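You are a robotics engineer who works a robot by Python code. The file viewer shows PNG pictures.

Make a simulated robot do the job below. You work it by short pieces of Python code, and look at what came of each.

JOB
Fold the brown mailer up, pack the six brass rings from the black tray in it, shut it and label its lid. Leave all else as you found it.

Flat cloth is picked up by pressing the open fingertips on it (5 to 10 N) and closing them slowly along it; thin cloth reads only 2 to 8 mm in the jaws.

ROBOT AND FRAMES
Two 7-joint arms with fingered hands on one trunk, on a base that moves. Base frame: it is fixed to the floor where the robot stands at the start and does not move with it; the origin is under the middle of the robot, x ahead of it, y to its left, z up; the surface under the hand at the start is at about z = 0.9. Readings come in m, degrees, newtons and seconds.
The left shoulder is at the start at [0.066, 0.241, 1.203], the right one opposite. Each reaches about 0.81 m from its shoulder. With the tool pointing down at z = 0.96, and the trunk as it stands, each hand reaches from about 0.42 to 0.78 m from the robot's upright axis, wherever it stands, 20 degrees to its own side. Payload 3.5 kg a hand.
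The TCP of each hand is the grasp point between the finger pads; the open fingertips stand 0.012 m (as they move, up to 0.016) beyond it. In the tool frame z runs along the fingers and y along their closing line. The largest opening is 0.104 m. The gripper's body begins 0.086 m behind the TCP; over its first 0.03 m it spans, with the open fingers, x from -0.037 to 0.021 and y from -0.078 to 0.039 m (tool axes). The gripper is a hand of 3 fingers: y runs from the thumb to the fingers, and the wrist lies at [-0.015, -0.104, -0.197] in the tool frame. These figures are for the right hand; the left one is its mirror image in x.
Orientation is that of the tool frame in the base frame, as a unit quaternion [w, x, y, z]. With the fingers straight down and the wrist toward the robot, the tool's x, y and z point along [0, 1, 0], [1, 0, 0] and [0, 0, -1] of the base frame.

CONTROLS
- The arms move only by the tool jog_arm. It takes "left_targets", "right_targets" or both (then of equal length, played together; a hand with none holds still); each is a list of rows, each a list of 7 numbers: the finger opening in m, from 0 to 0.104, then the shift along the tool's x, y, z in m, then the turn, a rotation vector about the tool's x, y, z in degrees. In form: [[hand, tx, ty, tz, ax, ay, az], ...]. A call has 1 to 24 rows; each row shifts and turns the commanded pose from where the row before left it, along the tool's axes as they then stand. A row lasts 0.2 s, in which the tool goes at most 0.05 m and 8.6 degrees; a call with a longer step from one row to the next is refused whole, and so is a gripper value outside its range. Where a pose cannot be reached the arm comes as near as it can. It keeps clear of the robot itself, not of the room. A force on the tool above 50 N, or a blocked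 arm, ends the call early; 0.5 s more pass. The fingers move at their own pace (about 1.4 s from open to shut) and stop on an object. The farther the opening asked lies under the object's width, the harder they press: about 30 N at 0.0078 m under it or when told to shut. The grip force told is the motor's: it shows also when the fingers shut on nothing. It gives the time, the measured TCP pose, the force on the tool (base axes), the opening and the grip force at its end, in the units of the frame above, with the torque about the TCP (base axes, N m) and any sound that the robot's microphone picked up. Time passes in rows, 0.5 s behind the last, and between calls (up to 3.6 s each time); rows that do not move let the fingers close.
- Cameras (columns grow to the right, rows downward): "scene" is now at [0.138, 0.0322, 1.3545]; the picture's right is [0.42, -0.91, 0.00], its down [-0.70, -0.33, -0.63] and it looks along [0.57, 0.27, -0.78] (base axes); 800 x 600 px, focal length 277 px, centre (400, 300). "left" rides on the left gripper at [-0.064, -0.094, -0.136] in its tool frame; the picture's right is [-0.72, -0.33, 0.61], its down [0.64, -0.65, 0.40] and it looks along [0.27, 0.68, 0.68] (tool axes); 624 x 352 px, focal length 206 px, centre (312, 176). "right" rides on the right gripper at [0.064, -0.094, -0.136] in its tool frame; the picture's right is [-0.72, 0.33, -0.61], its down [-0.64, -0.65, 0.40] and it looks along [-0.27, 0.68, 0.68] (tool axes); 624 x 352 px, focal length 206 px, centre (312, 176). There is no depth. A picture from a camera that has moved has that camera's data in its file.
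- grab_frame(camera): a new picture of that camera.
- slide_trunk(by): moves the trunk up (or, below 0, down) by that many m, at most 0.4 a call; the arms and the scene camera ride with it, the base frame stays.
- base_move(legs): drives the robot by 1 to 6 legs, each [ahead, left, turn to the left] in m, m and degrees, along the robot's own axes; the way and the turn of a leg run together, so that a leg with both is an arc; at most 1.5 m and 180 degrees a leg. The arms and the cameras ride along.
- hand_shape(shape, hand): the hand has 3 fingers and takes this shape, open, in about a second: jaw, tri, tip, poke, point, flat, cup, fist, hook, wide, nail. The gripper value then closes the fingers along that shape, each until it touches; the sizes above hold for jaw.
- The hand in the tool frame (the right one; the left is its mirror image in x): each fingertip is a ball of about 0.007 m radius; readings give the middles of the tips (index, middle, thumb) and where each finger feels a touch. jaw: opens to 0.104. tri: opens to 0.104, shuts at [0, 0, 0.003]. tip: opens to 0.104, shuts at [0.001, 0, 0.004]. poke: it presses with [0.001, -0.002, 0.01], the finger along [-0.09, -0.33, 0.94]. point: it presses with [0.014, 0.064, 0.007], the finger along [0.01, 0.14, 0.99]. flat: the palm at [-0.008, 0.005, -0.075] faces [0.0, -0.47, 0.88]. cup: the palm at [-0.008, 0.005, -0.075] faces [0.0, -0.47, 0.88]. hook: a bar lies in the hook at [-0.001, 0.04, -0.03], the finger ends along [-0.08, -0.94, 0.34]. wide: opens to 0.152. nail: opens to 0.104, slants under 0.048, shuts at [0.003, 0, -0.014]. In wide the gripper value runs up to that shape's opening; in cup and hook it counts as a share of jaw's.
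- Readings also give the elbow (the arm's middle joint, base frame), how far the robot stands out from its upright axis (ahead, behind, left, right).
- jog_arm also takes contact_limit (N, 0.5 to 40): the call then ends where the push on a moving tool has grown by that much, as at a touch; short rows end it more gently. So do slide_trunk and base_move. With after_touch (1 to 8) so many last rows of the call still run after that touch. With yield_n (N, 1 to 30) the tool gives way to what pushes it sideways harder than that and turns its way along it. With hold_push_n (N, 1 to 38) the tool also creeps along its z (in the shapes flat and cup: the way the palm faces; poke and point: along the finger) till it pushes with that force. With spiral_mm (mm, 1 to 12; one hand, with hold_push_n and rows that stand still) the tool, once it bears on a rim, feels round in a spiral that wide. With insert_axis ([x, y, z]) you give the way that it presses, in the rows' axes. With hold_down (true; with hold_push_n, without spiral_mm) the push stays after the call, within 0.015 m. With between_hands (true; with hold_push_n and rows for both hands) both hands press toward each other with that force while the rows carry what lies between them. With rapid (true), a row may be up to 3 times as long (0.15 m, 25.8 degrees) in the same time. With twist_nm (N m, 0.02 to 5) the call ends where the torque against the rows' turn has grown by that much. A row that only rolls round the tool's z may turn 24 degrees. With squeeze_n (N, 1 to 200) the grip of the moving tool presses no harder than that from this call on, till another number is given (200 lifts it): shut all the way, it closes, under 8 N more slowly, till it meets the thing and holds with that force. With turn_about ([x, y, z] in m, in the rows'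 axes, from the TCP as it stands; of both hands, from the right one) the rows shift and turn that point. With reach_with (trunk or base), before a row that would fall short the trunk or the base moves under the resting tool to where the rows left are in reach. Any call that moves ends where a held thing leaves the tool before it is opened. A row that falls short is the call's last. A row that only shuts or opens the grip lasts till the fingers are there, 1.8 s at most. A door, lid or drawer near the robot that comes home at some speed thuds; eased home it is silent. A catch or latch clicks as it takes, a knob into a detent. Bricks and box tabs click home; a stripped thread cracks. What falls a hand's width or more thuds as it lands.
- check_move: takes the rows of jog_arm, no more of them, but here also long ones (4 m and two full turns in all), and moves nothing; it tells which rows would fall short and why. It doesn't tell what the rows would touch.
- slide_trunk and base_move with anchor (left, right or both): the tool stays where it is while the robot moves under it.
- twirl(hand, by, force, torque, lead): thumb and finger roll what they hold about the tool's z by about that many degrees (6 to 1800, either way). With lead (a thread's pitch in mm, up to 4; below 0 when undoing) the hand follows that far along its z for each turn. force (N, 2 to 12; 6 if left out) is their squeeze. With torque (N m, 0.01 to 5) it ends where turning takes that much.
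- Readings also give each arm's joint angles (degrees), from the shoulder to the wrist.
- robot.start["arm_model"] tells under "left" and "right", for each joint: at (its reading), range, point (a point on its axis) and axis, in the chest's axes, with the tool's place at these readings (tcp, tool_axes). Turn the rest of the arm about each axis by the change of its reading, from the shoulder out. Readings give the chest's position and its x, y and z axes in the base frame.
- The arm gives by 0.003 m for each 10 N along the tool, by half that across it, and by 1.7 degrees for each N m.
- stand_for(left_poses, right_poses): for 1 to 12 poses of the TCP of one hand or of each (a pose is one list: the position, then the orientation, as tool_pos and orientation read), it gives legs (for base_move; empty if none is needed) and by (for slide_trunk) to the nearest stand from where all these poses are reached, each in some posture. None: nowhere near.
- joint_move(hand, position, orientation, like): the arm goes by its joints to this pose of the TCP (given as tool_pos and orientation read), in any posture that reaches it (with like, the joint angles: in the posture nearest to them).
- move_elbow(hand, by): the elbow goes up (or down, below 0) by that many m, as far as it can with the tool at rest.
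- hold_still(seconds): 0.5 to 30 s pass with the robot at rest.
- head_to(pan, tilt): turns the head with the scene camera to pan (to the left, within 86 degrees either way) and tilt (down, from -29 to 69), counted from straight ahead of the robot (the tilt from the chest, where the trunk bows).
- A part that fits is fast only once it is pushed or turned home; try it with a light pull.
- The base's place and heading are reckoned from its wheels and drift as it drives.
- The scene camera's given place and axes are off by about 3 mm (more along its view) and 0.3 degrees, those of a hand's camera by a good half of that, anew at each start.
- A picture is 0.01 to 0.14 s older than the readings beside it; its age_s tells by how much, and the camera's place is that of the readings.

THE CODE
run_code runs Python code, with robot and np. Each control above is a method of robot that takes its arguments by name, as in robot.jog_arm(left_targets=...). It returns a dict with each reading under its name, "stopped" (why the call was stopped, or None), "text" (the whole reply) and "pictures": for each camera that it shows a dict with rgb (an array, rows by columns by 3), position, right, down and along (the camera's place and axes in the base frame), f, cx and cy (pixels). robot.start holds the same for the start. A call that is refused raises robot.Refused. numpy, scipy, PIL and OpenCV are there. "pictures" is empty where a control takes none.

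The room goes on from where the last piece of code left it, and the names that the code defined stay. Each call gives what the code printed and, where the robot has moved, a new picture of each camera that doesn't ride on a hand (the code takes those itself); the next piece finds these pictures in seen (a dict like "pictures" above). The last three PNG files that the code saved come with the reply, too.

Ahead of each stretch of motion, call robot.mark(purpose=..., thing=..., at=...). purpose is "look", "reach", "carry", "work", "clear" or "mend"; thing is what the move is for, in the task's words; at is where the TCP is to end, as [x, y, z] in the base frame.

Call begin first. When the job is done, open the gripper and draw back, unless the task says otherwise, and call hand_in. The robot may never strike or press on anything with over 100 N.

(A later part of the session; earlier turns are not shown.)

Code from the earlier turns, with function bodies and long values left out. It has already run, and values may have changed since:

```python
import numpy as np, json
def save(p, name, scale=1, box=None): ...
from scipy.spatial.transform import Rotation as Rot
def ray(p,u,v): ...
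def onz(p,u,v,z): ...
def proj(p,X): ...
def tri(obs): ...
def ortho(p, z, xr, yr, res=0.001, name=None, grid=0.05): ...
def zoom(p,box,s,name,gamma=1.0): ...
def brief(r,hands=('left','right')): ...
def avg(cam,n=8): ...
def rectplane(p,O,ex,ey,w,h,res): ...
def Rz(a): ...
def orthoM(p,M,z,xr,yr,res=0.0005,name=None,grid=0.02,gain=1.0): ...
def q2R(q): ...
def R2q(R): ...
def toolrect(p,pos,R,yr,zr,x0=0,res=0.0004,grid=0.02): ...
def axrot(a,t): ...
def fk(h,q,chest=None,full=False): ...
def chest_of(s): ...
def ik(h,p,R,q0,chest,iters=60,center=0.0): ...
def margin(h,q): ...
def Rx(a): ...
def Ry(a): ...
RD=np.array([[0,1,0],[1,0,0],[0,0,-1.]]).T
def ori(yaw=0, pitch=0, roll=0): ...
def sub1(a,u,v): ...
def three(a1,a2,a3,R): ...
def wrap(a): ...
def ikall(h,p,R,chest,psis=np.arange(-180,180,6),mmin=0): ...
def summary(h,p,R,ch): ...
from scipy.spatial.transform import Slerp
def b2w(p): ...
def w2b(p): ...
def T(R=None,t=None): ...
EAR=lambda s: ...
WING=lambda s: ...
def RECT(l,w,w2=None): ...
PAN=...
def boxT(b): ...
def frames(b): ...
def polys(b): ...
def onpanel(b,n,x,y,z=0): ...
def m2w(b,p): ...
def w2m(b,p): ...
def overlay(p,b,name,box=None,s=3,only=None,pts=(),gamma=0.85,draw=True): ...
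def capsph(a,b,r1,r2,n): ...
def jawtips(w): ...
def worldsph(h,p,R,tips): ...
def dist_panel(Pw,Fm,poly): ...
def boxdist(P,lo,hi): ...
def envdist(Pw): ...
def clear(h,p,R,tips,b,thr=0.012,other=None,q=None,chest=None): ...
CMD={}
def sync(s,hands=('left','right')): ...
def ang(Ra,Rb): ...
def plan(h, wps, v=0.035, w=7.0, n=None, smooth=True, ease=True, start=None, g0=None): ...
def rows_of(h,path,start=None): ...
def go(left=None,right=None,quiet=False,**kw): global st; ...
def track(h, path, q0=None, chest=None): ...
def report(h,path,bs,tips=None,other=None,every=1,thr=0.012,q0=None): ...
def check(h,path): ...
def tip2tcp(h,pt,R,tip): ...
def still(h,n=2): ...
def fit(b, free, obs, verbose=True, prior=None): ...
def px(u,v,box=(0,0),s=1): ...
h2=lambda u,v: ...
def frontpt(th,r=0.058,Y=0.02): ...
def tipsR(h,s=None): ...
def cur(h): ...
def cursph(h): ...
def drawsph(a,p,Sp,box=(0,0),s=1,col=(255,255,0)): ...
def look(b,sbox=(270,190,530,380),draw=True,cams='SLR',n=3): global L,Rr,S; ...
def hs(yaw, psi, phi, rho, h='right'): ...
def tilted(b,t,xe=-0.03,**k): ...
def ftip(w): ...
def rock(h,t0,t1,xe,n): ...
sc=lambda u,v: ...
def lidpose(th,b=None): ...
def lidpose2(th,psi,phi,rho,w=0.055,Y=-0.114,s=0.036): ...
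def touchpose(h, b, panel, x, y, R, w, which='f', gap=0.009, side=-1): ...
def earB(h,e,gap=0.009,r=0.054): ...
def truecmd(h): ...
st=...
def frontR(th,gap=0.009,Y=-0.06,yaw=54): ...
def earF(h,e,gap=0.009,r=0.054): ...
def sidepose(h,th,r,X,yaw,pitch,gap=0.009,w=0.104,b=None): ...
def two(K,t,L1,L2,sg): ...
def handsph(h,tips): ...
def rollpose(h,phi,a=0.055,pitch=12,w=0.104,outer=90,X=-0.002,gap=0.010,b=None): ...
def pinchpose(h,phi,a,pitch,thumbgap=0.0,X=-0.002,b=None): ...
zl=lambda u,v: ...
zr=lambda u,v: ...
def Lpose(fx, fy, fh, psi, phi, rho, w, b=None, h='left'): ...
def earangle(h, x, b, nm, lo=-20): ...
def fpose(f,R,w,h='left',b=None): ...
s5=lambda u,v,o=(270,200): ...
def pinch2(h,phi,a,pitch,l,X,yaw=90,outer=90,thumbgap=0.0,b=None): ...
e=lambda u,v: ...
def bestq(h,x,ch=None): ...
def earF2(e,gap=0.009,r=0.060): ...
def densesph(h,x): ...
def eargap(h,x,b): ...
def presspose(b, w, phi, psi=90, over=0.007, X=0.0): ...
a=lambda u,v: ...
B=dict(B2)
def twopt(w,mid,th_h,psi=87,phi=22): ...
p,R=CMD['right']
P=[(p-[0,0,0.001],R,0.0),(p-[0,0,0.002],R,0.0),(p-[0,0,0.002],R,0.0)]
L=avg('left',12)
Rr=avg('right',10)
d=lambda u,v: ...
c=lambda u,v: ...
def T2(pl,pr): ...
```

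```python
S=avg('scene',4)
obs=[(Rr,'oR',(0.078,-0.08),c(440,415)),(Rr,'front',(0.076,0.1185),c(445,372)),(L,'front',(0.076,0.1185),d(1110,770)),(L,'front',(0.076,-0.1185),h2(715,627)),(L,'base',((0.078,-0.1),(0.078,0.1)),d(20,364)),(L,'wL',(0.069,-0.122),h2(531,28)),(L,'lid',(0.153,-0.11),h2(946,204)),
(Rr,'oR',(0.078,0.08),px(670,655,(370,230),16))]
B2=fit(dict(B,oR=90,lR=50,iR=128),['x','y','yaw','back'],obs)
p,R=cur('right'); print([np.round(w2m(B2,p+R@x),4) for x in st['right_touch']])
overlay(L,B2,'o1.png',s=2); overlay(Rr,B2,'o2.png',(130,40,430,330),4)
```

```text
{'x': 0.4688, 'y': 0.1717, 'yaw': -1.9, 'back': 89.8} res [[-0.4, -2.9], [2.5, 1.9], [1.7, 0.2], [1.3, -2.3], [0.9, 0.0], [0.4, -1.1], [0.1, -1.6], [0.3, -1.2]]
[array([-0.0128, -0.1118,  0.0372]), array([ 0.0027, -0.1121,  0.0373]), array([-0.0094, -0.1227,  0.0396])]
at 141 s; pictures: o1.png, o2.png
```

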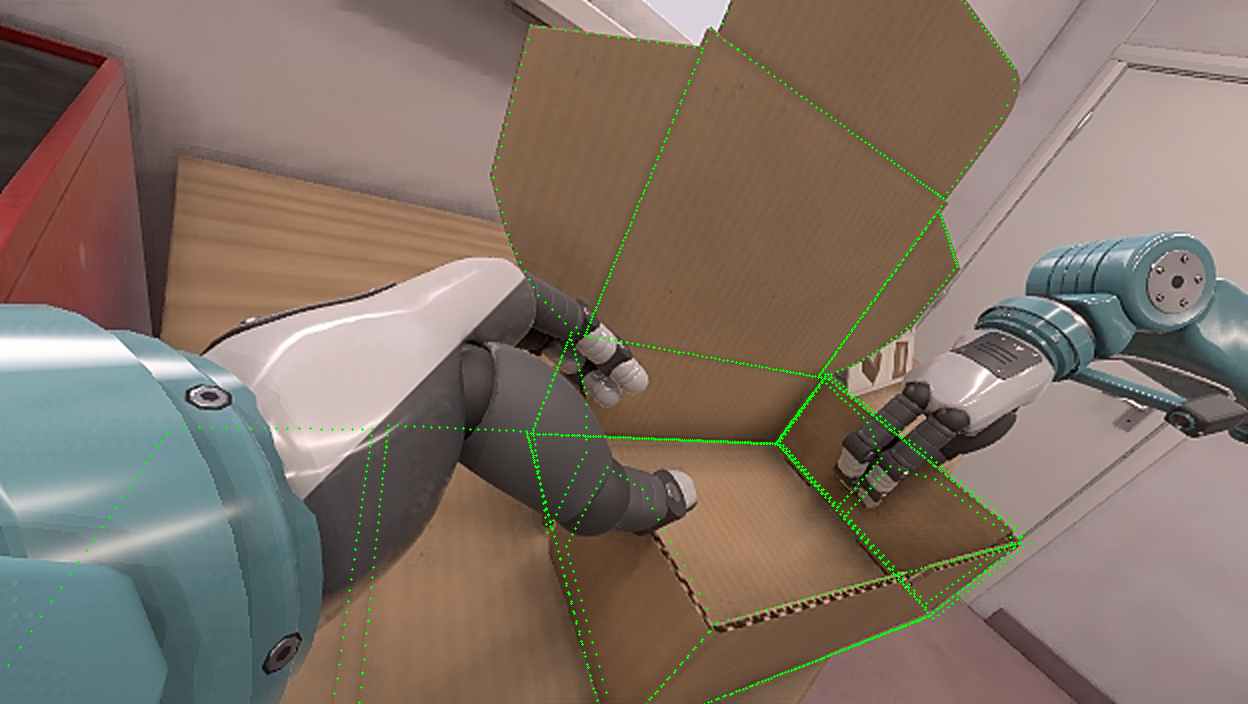

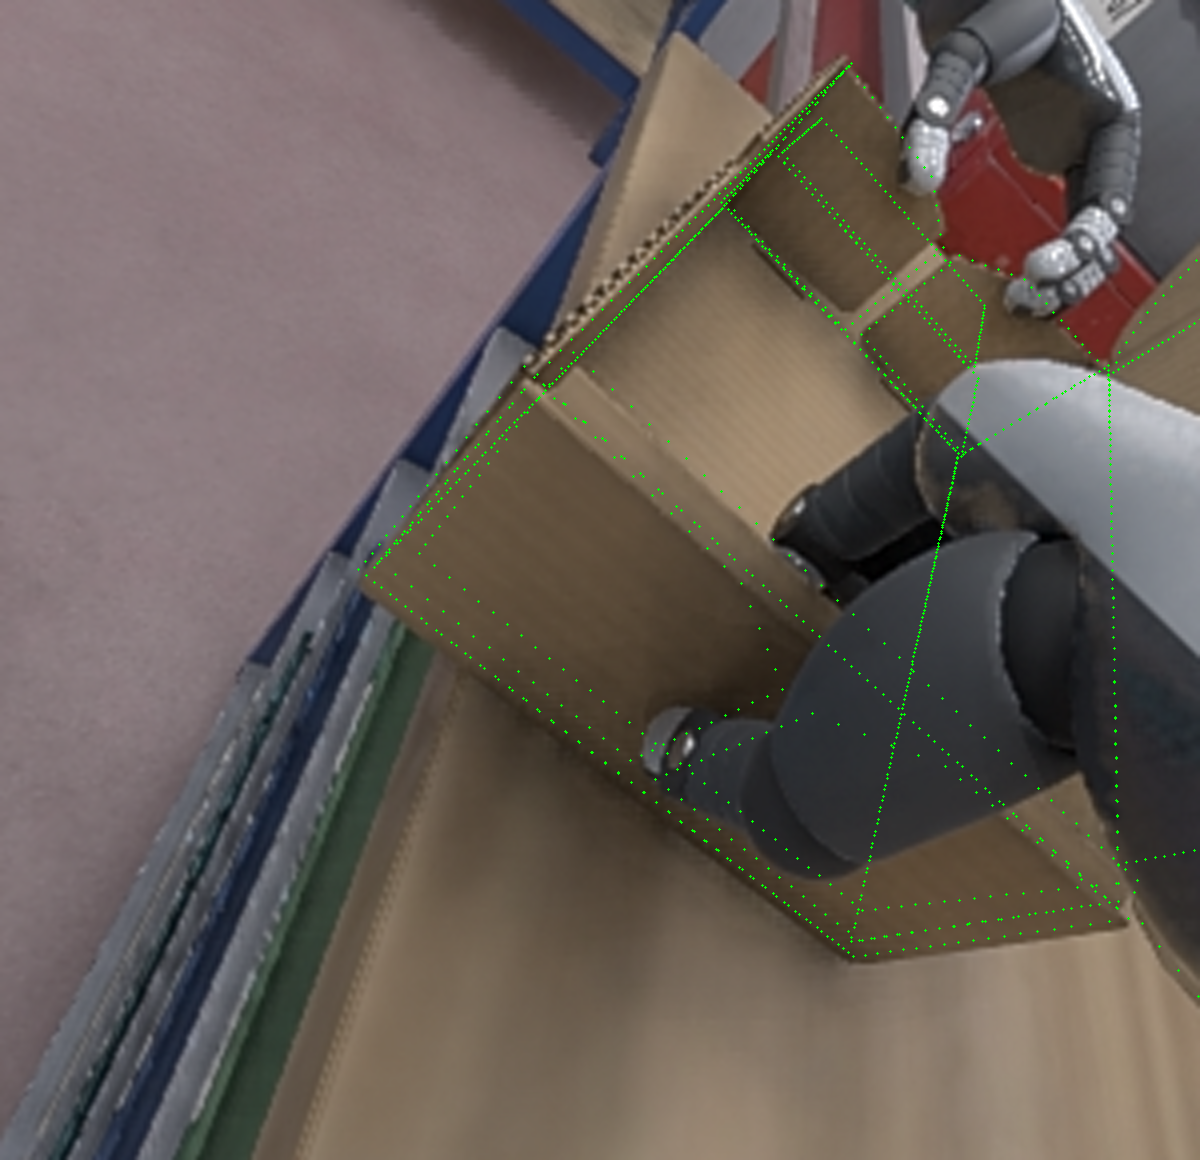

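```python
B=dict(B2,eFL=82,eBL=83); oth=cursph('right'); res=[]
def gapto(S,O): return (np.linalg.norm(S[:,None,:3]-O[None,:,:3],axis=-1)-O[None,:,3]-S[:,None,3]).min()
for yaw in (-15,-30,-45,-60,-75):
  for pitch in (10,20,30,40):
    for tilt in (0,15,30):
      for w in (0.05,0.08,0.104):
        R=Rz(B['yaw']+yaw)@Rx(-tilt)@Ry(-pitch)@RD; t=jawtips(w)*[-1,1,1]
        k=int(np.argmin((t[:2]@R.T)[:,2]+[0.001,0])); p=m2w(B,[-0.050,-0.1165,0.0885])-R@t[k]
        Sp,N=worldsph('left',p,R,jawtips(w)); g=gapto(Sp,oth); F=frames(B)
        gf=min((dist_panel(Sp[:,:3],F[n],PAN[n][2])-Sp[:,3]).min() for n in ('front','base')); 
        if g>0.008 and gf>0.003:
            s=ikall('left',p,R,chest_of(st),np.arange(-30,150,12),3); s=[y for y in s if y[1][5]<0]
            if s: res.append((round(g*1000),round(gf*1000),yaw,pitch,tilt,w,k,int(max(y[2] for y in s)),round(ang(CMD['left'][1],R))))
for x in sorted(res,reverse=True)[:45]: print(x)
```

```text
(24, 16, -30, 40, 0, 0.104, 1, 32, 68)
(22, 21, -15, 30, 0, 0.104, 1, 26, 68)
(22, 20, -15, 40, 0, 0.104, 1, 31, 70)
(21, 20, -15, 40, 15, 0.104, 1, 31, 56)
(21, 19, -30, 40, 15, 0.104, 1, 34, 53)
(21, 17, -30, 30, 0, 0.104, 1, 27, 67)
(21, 13, -45, 40, 0, 0.104, 1, 40, 70)
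(20, 21, -15, 30, 15, 0.104, 1, 26, 53)
(20, 20, -15, 40, 30, 0.104, 1, 32, 43)
(19, 21, -15, 40, 0, 0.08, 1, 31, 70)
(19, 21, -15, 30, 30, 0.104, 1, 28, 39)
(19, 21, -30, 40, 30, 0.104, 1, 36, 39)
(19, 13, -45, 30, 0, 0.104, 1, 34, 70)
(18, 17, -30, 40, 0, 0.08, 1, 33, 68)
(18, 10, -60, 40, 0, 0.104, 1, 52, 74)
(17, 21, -15, 40, 15, 0.08, 1, 32, 56)
(17, 21, -15, 20, 0, 0.104, 1, 24, 67)
(17, 19, -30, 30, 15, 0.104, 1, 30, 52)
(17, 16, -45, 40, 15, 0.104, 1, 42, 55)
(16, 21, -15, 20, 15, 0.104, 1, 24, 52)
(16, 17, -30, 20, 0, 0.104, 1, 25, 68)
(16, 13, -45, 40, 0, 0.08, 1, 39, 70)
(16, 10, -60, 30, 0, 0.104, 1, 46, 75)
(15, 21, -15, 40, 30, 0.08, 1, 33, 43)
(15, 13, -45, 20, 0, 0.104, 1, 32, 72)
(14, 21, -15, 30, 0, 0.08, 1, 27, 68)
(14, 21, -30, 30, 30, 0.104, 1, 33, 37)
(14, 19, -30, 40, 15, 0.08, 1, 34, 53)
(14, 19, -45, 40, 30, 0.104, 1, 45, 40)
(14, 10, -60, 40, 0, 0.08, 1, 51, 74)
(13, 21, -15, 20, 30, 0.104, 1, 26, 37)
(13, 17, -30, 30, 0, 0.08, 1, 28, 67)
(13, 16, -45, 30, 15, 0.104, 1, 38, 56)
(13, 10, -60, 20, 0, 0.104, 1, 43, 78)
(12, 21, -15, 30, 15, 0.08, 1, 27, 53)
(12, 21, -15, 10, 0, 0.104, 1, 25, 67)
(12, 19, -30, 20, 15, 0.104, 1, 28, 53)
(12, 17, -30, 10, 0, 0.104, 1, 26, 69)
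(12, 13, -45, 30, 0, 0.08, 1, 35, 70)
(12, 13, -60, 40, 15, 0.104, 1, 49, 60)
(11, 21, -15, 10, 15, 0.104, 1, 25, 52)
(11, 15, -15, 40, 0, 0.05, 1, 32, 70)
(11, 13, -45, 10, 0, 0.104, 1, 32, 74)
(11, 12, -30, 40, 0, 0.05, 1, 33, 68)
(11, 10, -60, 30, 0, 0.08, 1, 46, 75)
at 141 s; pictures: none, as the robot has not moved
```

```python
res=[]
for yaw in (-10,-25,-40,-55,-70,-85):
  for pitch in (15,22,30):
    for tilt in (-15,0,15):
      for w in (0.04,0.055,0.07):
        R=Rz(B['yaw']+yaw)@Rx(-tilt)@Ry(-pitch)@RD; t=jawtips(w)*[-1,1,1]
        k=int(np.argmin((t[:2]@R.T)[:,2]+[0.001,0])); p=m2w(B,[-0.055,-0.1165,0.0885])-R@t[k]
        Sp,N=worldsph('left',p,R,jawtips(w)); g=gapto(Sp,oth); F=frames(B)
        gf=min((dist_panel(Sp[:,:3],F[n],PAN[n][2])-Sp[:,3]).min() for n in ('front','base')); 
        if g>0.006 and gf>0.004:
            s=ikall('left',p,R,chest_of(st),np.arange(-30,150,12),3); s=[y for y in s if y[1][5]<0]
            if s: res.append((round(g*1000),round(gf*1000),yaw,pitch,tilt,w,k,int(max(y[2] for y in s)),round(ang(CMD['left'][1],R))))
for x in sorted(res,reverse=True)[:40]: print(x)
```

```text
(16, 17, -10, 30, 0, 0.07, 1, 27, 68)
(16, 15, -25, 30, 0, 0.07, 1, 27, 67)
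(15, 17, -10, 30, 15, 0.07, 1, 27, 54)
(15, 17, -10, 30, -15, 0.07, 0, 28, 83)
(15, 11, -40, 30, 0, 0.07, 1, 31, 69)
(15, 8, -55, 30, 0, 0.07, 1, 41, 73)
(13, 17, -25, 30, 15, 0.07, 1, 28, 52)
(13, 8, -55, 30, 0, 0.055, 1, 41, 73)
(13, 8, -55, 22, 0, 0.07, 1, 39, 75)
(13, 5, -70, 22, 0, 0.07, 1, 52, 82)
(13, 5, -70, 15, 0, 0.07, 1, 50, 85)
(12, 17, -10, 30, 0, 0.055, 1, 28, 68)
(12, 17, -10, 22, 0, 0.07, 1, 26, 67)
(12, 17, -25, 30, -15, 0.07, 0, 26, 82)
(12, 15, -25, 30, 0, 0.055, 1, 27, 67)
(12, 15, -25, 22, 0, 0.07, 1, 26, 67)
(12, 11, -40, 30, 0, 0.055, 1, 32, 69)
(12, 11, -40, 22, 0, 0.07, 1, 30, 70)
(12, 5, -55, 30, 0, 0.04, 1, 42, 73)
(11, 17, -10, 30, 15, 0.055, 1, 27, 54)
(11, 17, -10, 30, -15, 0.055, 0, 29, 83)
(11, 17, -10, 22, 15, 0.07, 1, 25, 52)
(11, 8, -55, 22, 0, 0.055, 1, 40, 75)
(11, 8, -55, 15, 0, 0.07, 1, 39, 77)
(11, 7, -55, 22, 0, 0.04, 1, 40, 75)
(10, 17, -10, 22, -15, 0.07, 0, 27, 82)
(10, 15, -25, 30, 0, 0.04, 1, 28, 67)
(10, 14, -40, 30, 15, 0.07, 1, 35, 54)
(10, 14, -40, 30, -15, 0.07, 0, 30, 83)
(10, 11, -40, 30, 0, 0.04, 1, 33, 69)
(10, 11, -40, 22, 0, 0.055, 1, 31, 70)
(10, 11, -40, 15, 0, 0.07, 1, 30, 71)
(10, 8, -55, 15, 0, 0.055, 1, 39, 77)
(9, 17, -10, 30, 0, 0.04, 1, 29, 68)
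(9, 17, -25, 30, 15, 0.055, 1, 29, 52)
(9, 17, -25, 22, 15, 0.07, 1, 28, 52)
(9, 15, -25, 22, 0, 0.055, 1, 27, 67)
(9, 15, -25, 15, 0, 0.07, 1, 26, 67)
(9, 11, -55, 30, 15, 0.07, 1, 47, 60)
(9, 8, -55, 15, 0, 0.04, 1, 40, 77)
at 141 s; pictures: none, as the robot has not moved
```

```python
h='left'; truecmd(h)
Rp=ori(B['yaw']-45,22); wp=0.055; tm=(jawtips(wp)*[-1,1,1])[1]
def midpose(f,R,w): return (m2w(B,f)-R@(jawtips(w)*[-1,1,1])[1],R,w)
sl=Slerp([0,1],Rot.from_matrix([CMD[h][1],Rp]))
xpre=midpose([-0.055,-0.1167,0.099],Rp,wp)
wps=[(CMD[h][0]+[0,0,0.022],sl(0.06).as_matrix(),0.055),midpose([-0.012,0.03,0.125],sl(0.5).as_matrix(),wp),midpose([-0.056,-0.075,0.120],sl(0.92).as_matrix(),wp),midpose([-0.058,-0.112,0.108],Rp,wp),xpre]
P=plan(h,wps,v=0.036,w=7); print(len(P)); report(h,P,B,other=oth);
```

```text
12
0 ([38, 23, -20, 58, 105, -62, -18], 45) []
1 ([38, 24, -19, 63, 101, -63, -19], 46) []
2 ([36, 26, -22, 71, 99, -60, -19], 48) []
3 ([34, 28, -25, 80, 96, -57, -17], 50) []
4 ([33, 30, -28, 88, 91, -53, -16], 52) []
5 ([31, 30, -30, 94, 85, -53, -14], 50) []
6 ([30, 30, -31, 100, 78, -52, -13], 44) []
7 ([29, 29, -33, 106, 70, -52, -11], 38) []
8 ([29, 28, -37, 110, 62, -52, -9], 33) []
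9 ([30, 27, -42, 113, 53, -53, -7], 30) ['fing-other:24']
10 ([30, 22, -46, 113, 43, -54, -6], 30) ['fing-other:14']
11 ([30, 21, -48, 111, 42, -53, -7], 32) ['fing-oR:11', 'fing-lR:6', 'fing-iR:6', 'fing-other:9']
at 141 s; pictures: scene
```

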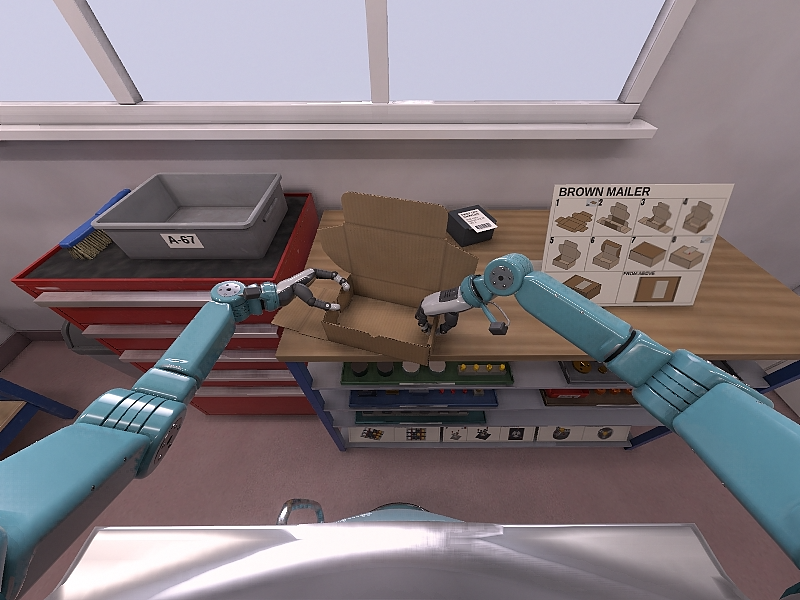

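```python
robot.mark(purpose='reach',thing='ledge of the right side of the mailer',at=list(map(float,xpre[0])))
r=go(left=P,squeeze_n=200); brief(r,('right',))
p,R=cur('left'); print(np.round([w2m(B,p+R@x) for x in st['left_fingertips']],4))
look(B,(330,250,490,380),cams='SLR')
```

```text
t 144.1 stopped None
  left [0.378, 0.0749, 0.9902] [0.175, 0.912, 0.364, 0.068] F [-0.8, 0.6, -0.3] w 0.0543 gf 0.2 q [30.8, 22.1, -49.3, 112.4, 41.4, -52.3, -4.3] elb [0.0646, 0.3772, 1.0615]
   right_touch : [[0.0038, 0.0075, 0.0035], [-0.0113, 0.0067, 0.0015], [0.0006, -0.0027, -0.0004]]
   left joints allow a turn about the tool's z of : [200.0, -50.0]
   stops so far : 1, the hardest at 50 N
   err mm left [-1.1  1.1  0.4] 0.5
t 144.1 stopped None
  right [0.4559, 0.0535, 0.9386] [0.001, 0.006, 1.0, 0.017] F [-0.4, -1.7, 4.9] w 0.0124 gf 30.3 q [49.5, 29.5, -55.5, 86.3, 73.6, -61.9, -35.5] elb [0.305, -0.2837, 1.1265]
   right_touch : [[0.0038, 0.0075, 0.0035], [-0.0113, 0.0067, 0.0015], [0.0006, -0.0027, -0.0004]]
   left joints allow a turn about the tool's z of : [200.0, -50.0]
   stops so far : 1, the hardest at 50 N
[[-0.0685 -0.1276  0.0992]
 [-0.0571 -0.1158  0.0994]
 [-0.1101 -0.0776  0.0741]]
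at 144 s; pictures: scene, o0.png, o1.png, o2.png
```

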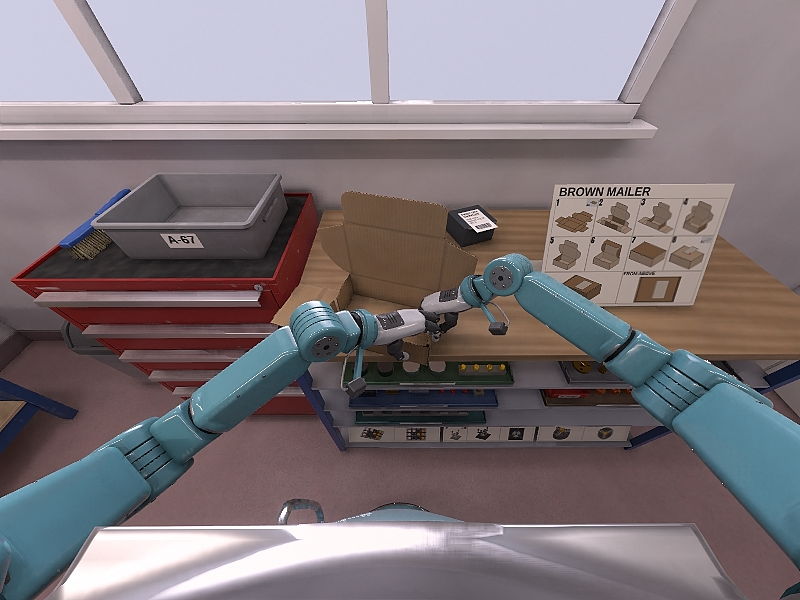

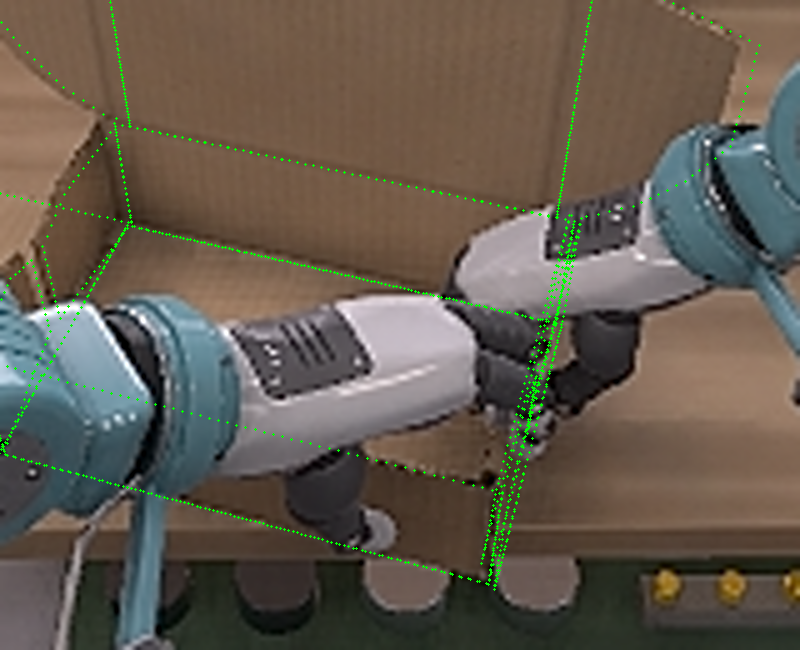

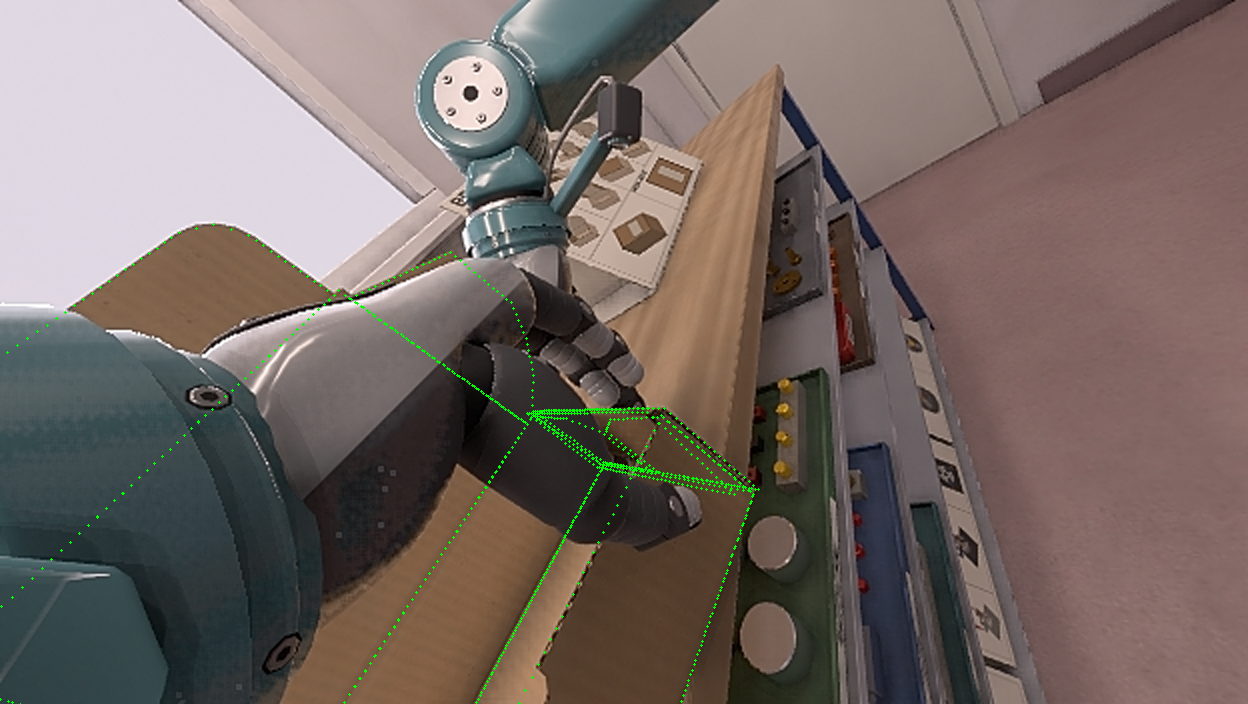

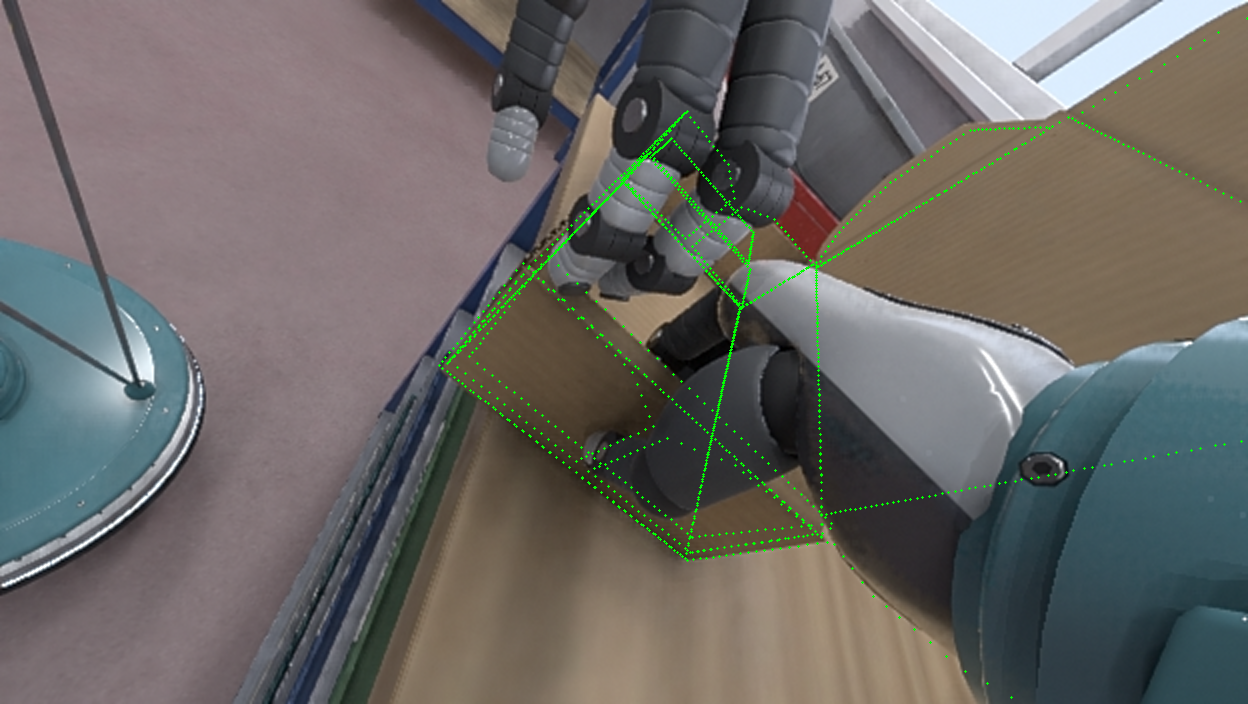

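```python
robot.mark(purpose='work',thing='ledge of the right side, to seat the tabs',at=list(map(float,xpre[0]-[0,0,0.013])))
r=go(right=still('right',1),squeeze_n=9)
x1=midpose([-0.053,-0.1172,0.090],Rp,wp); x2=midpose([-0.053,-0.116,0.072],Rp,wp)
P=plan('left',[x1,x2],v=0.004,ease=False); print(len(P))
r=go(left=P,contact_limit=28); brief(r,('right',))
p,R=cur('left'); print(np.round([w2m(B,p+R@x) for x in st['left_fingertips']],4),[None if x is None else np.round(w2m(B,p+R@x),4) for x in st.get('left_touch',[])])
Rr=avg('right',6); zoom(Rr,(210,70,400,260),6,'z1.png',0.7)
```

```text
t 144.8 stopped None
  right [0.4569, 0.0548, 0.9389] [0.001, 0.007, 1.0, 0.017] F [0.7, 1.6, 3.0] w 0.014 gf 11.2 q [49.5, 29.4, -55.5, 86.2, 73.5, -61.8, -35.6] elb [0.305, -0.2837, 1.1265]
   left_mean force : [-0.02, -0.04, -0.31]
   right_mean force : [-0.22, -0.51, 5.06]
   right_touch : [[0.0054, 0.0066, 0.0026], [-0.0108, 0.0059, 0.001], [-0.0012, -0.0033, 0.0013]]
   right joints allow a turn about the tool's z of : [90.0, -80.0]
   stops so far : 1, the hardest at 50 N
   err mm right [0.1 2.4 3.6] 0.1
7
t 146.8 stopped None
  left [0.3802, 0.0729, 0.9746] [0.192, 0.911, 0.356, 0.077] F [-1.3, -1.5, 14.0] w 0.0575 gf 0.1 q [29.1, 22.5, -50.2, 109.4, 42.2, -46.1, -7.9] elb [0.0571, 0.3799, 1.0555]
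   left_touch : [None, [0.0146, 0.0384, 0.0099], None]
   right_touch : [[0.0064, 0.0066, 0.0033], [-0.0112, 0.0057, 0.002], [0.0, -0.0034, 0.0018]]
   left joints allow a turn about the tool's z of : [200.0, -50.0]
   stops so far : 1, the hardest at 50 N
   err mm left [-1.  -1.5 11.8] 1.9
t 146.8 stopped None
  right [0.4568, 0.0544, 0.9393] [0.002, 0.007, 1.0, 0.018] F [1.2, 1.3, 3.2] w 0.011 gf 8.4 q [49.5, 29.4, -55.5, 86.0, 73.6, -61.7, -35.7] elb [0.305, -0.2837, 1.1265]
   left_touch : [None, [0.0146, 0.0384, 0.0099], None]
   right_touch : [[0.0064, 0.0066, 0.0033], [-0.0112, 0.0057, 0.002], [0.0, -0.0034, 0.0018]]
   left joints allow a turn about the tool's z of : [200.0, -50.0]
   stops so far : 1, the hardest at 50 N
[[-0.067  -0.1296  0.0849]
 [-0.0519 -0.12    0.0879]
 [-0.1073 -0.0786  0.0572]] [None, array([-0.0475, -0.1192,  0.0811]), None]
at 147 s; pictures: scene, z1.png
```

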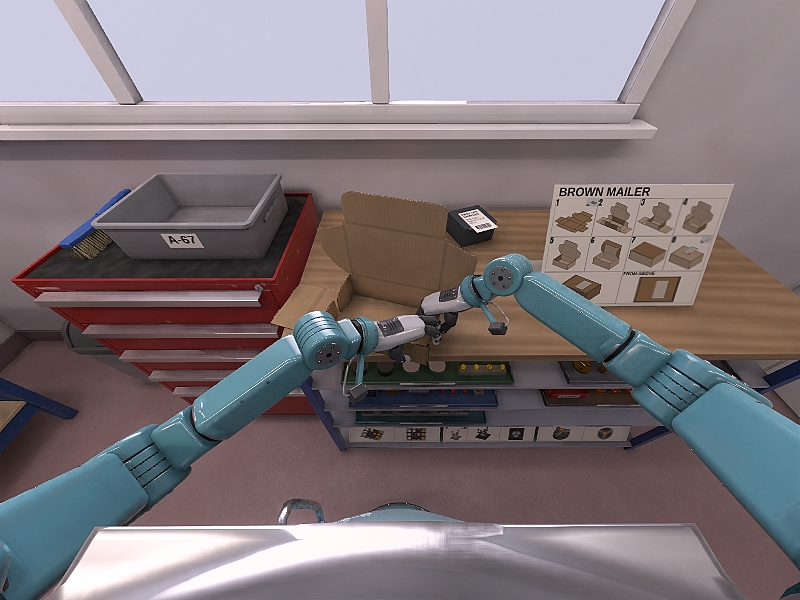

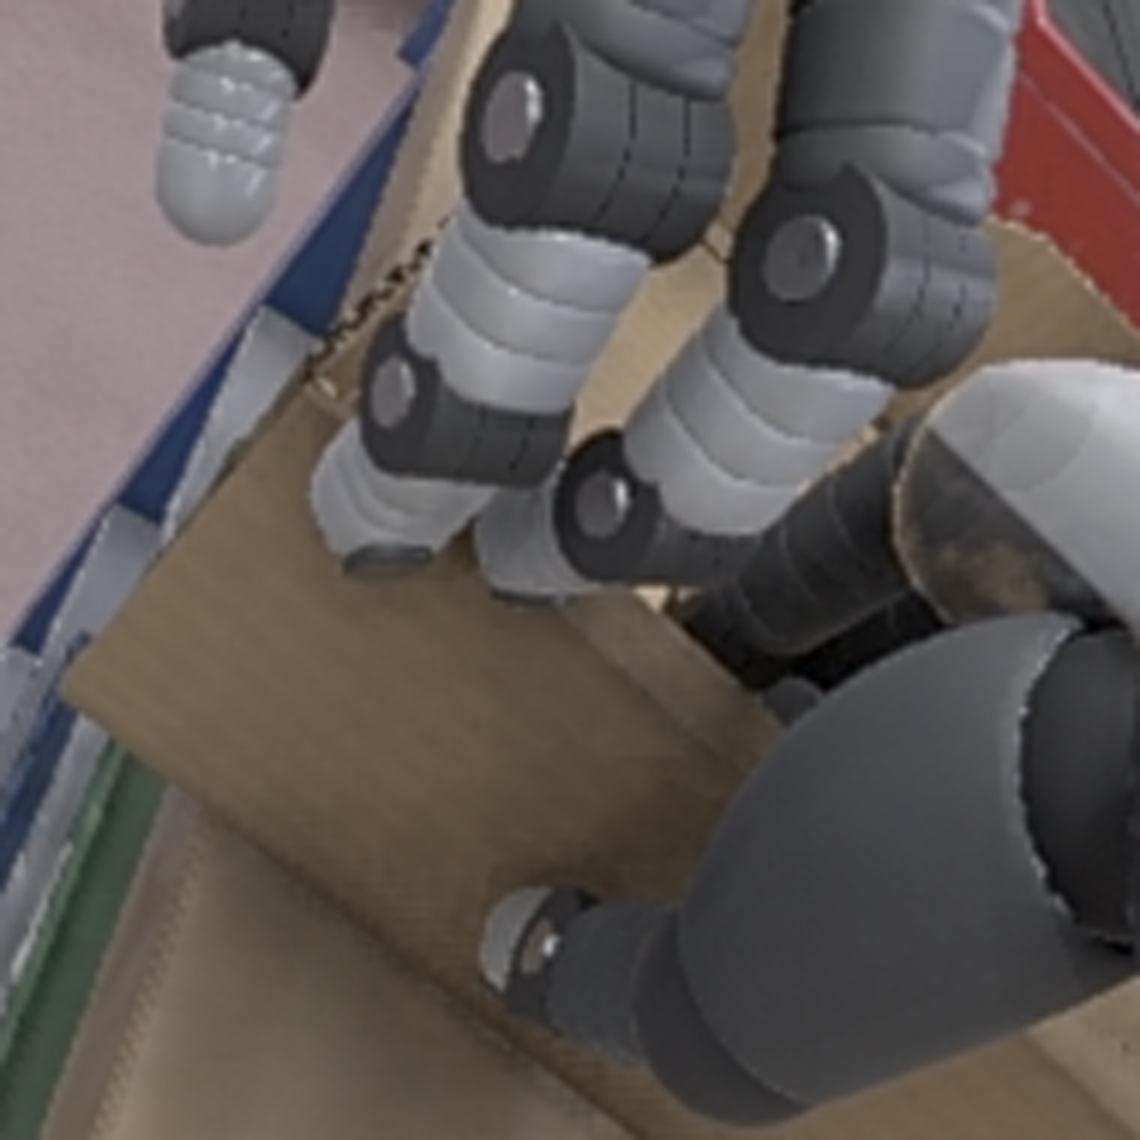

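```python
p,R=CMD['left']; Y=Rz(B['yaw'])@[0,1,0]
P=plan('left',[(p+Y*0.0045+[0,0,0.007],R,wp),(p+Y*0.0055-[0,0,0.012],R,wp)],v=0.004,ease=False); print(len(P))
r=go(left=P,contact_limit=28); brief(r,('right',))
p,R=cur('left'); print(np.round([w2m(B,p+R@x) for x in st['left_fingertips']],4),[None if x is None else np.round(w2m(B,p+R@x),4) for x in st.get('left_touch',[])])
Rr=avg('right',6); zoom(Rr,(210,70,440,290),5,'z1.png',0.7)
```

```text
7
t 148.9 stopped None
  left [0.3812, 0.0745, 0.9722] [0.206, 0.91, 0.35, 0.085] F [-4.2, -8.9, 28.8] w 0.0571 gf 0.0 q [28.8, 23.6, -50.4, 108.7, 44.5, -43.0, -10.4] elb [0.0545, 0.3841, 1.0567]
   left_touch : [None, [0.0139, 0.0375, 0.0098], None]
   right_touch : [[0.0062, 0.0067, 0.0042], [-0.0104, 0.0068, 0.0031], [-0.0001, -0.0024, 0.0023]]
   left joints allow a turn about the tool's z of : [200.0, -50.0]
   stops so far : 1, the hardest at 50 N
   err mm left [-0.1 -5.4 21.4] 3.9
t 148.9 stopped None
  right [0.4558, 0.0548, 0.9398] [0.003, 0.007, 1.0, 0.02] F [2.7, 6.7, 1.0] w 0.0111 gf 8.9 q [49.4, 29.3, -55.5, 85.9, 73.5, -61.6, -35.8] elb [0.304, -0.2815, 1.1255]
   left_touch : [None, [0.0139, 0.0375, 0.0098], None]
   right_touch : [[0.0062, 0.0067, 0.0042], [-0.0104, 0.0068, 0.0031], [-0.0001, -0.0024, 0.0023]]
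   left joints allow a turn about the tool's z of : [200.0, -50.0]
   stops so far : 1, the hardest at 50 N
[[-0.0666 -0.1279  0.0835]
 [-0.0518 -0.1179  0.0865]
 [-0.1056 -0.0771  0.0538]] [None, array([-0.048 , -0.1177,  0.0798]), None]
at 149 s; pictures: scene, z1.png
```

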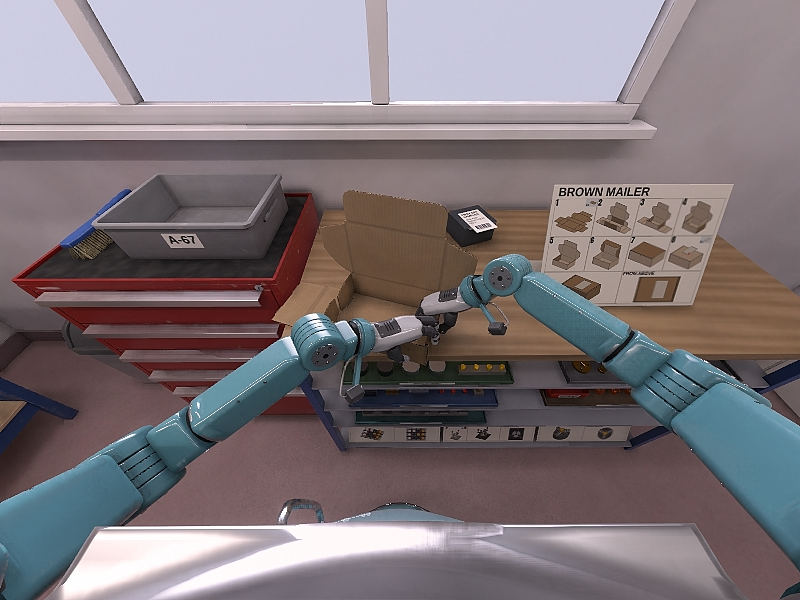

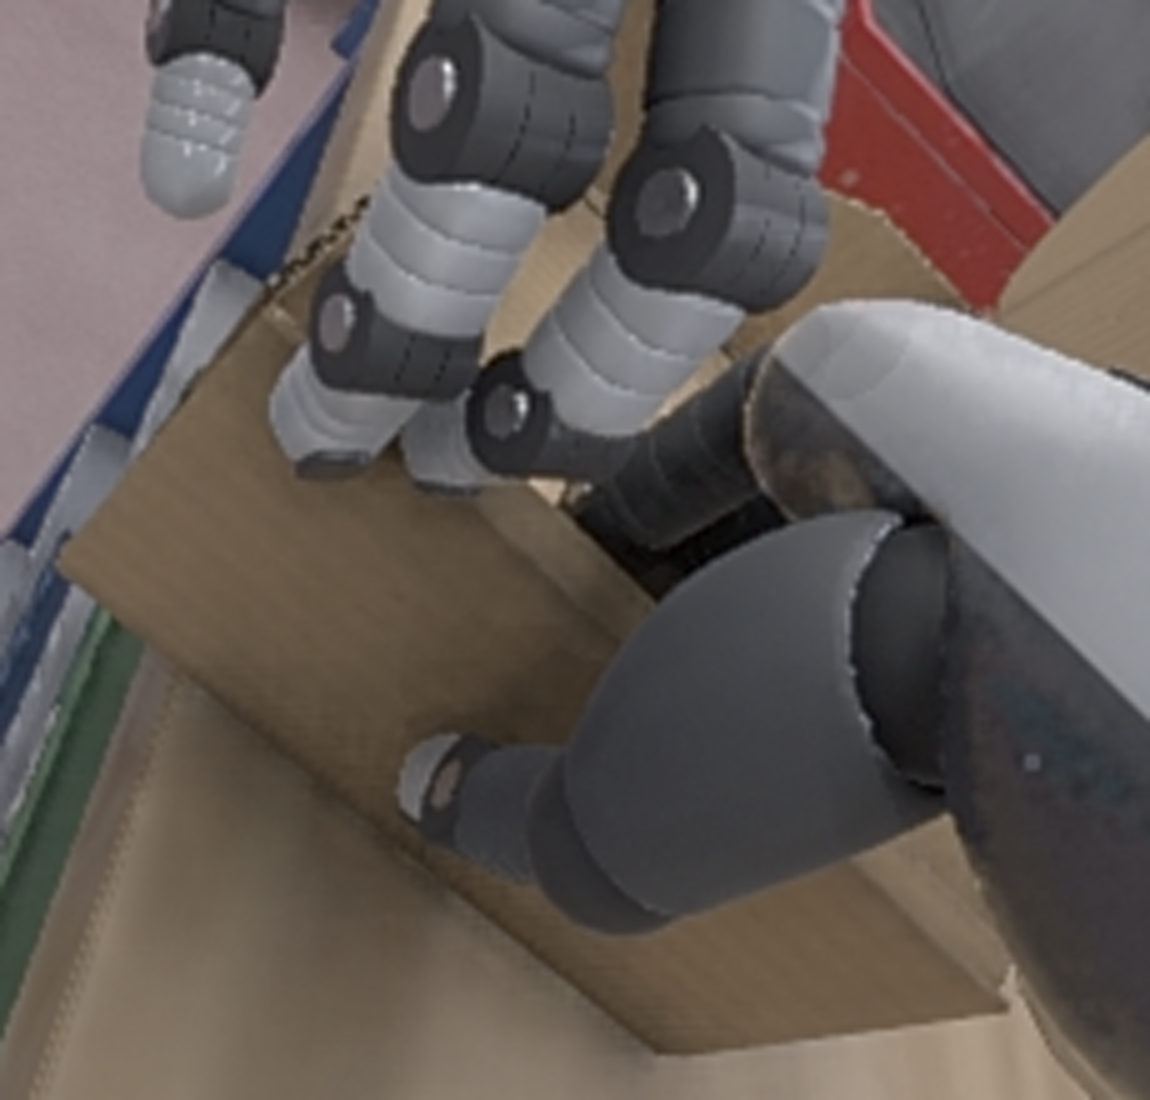

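```python
r=go(right=still('right',2),squeeze_n=30); brief(r,('left',)); print(r['text'][:300]); print(st['right_fingertips'])
L=avg('left',8); Rr=avg('right',8); zoom(Rr,(210,70,440,290),5,'z1.png',0.7); zoom(L,(250,130,400,290),7,'z2.png',0.7)
```

```text
t 149.8 stopped None
  right [0.4558, 0.0549, 0.9395] [0.003, 0.007, 1.0, 0.02] F [1.2, 4.3, 0.4] w 0.0089 gf 30.2 q [49.4, 29.3, -55.5, 85.9, 73.6, -61.6, -35.8] elb [0.304, -0.2815, 1.1255]
   left_mean force : [-3.52, -9.73, 29.41]
   left_touch : [None, [0.0135, 0.0364, 0.0115], None]
   right_mean force : [1.97, 4.9, 1.0]
   right_touch : [[0.0065, 0.0075, 0.003], [-0.0111, 0.0072, 0.0022], [-0.0002, -0.002, 0.0017]]
   right joints allow a turn about the tool's z of : [140.0, -80.0]
   stops so far : 1, the hardest at 50 N
   err mm right [-1.   2.5  4.2] 0.4
t 149.8 stopped None
  left [0.381, 0.0726, 0.975] [0.207, 0.91, 0.349, 0.086] F [-3.4, -10.0, 30.4] w 0.0555 gf 0.1 q [28.8, 23.6, -50.4, 108.9, 44.5, -42.8, -10.4] elb [0.0545, 0.3841, 1.0567]
   left_mean force : [-3.52, -9.73, 29.41]
   left_touch : [None, [0.0135, 0.0364, 0.0115], None]
   right_mean force : [1.97, 4.9, 1.0]
   right_touch : [[0.0065, 0.0075, 0.003], [-0.0111, 0.0072, 0.0022], [-0.0002, -0.002, 0.0017]]
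   right joints allow a turn about the tool's z of : [140.0, -80.0]
   stops so far : 1, the hardest at 50 N
time_s: 149.8
left_tool_pos: [0.381, 0.0726, 0.975]
left_orientation: [0.207, 0.91, 0.349, 0.086]
left_wrist_force: [-3.4, -10.0, 30.4]
left_mean force: [-3.52, -9.73, 29.41]
left_torque: [-0.51, -1.05, -0.41]
left_gripper_width: 0.0555
left_finger_force: 0.1
left_shape: jaw
left_fingertips: [[-0.00
[[0.0061, 0.0109, 0.0034], [-0.0118, 0.0107, 0.0026], [0.0, -0.0079, 0.0014]]
at 150 s; pictures: scene, z1.png, z2.png
```

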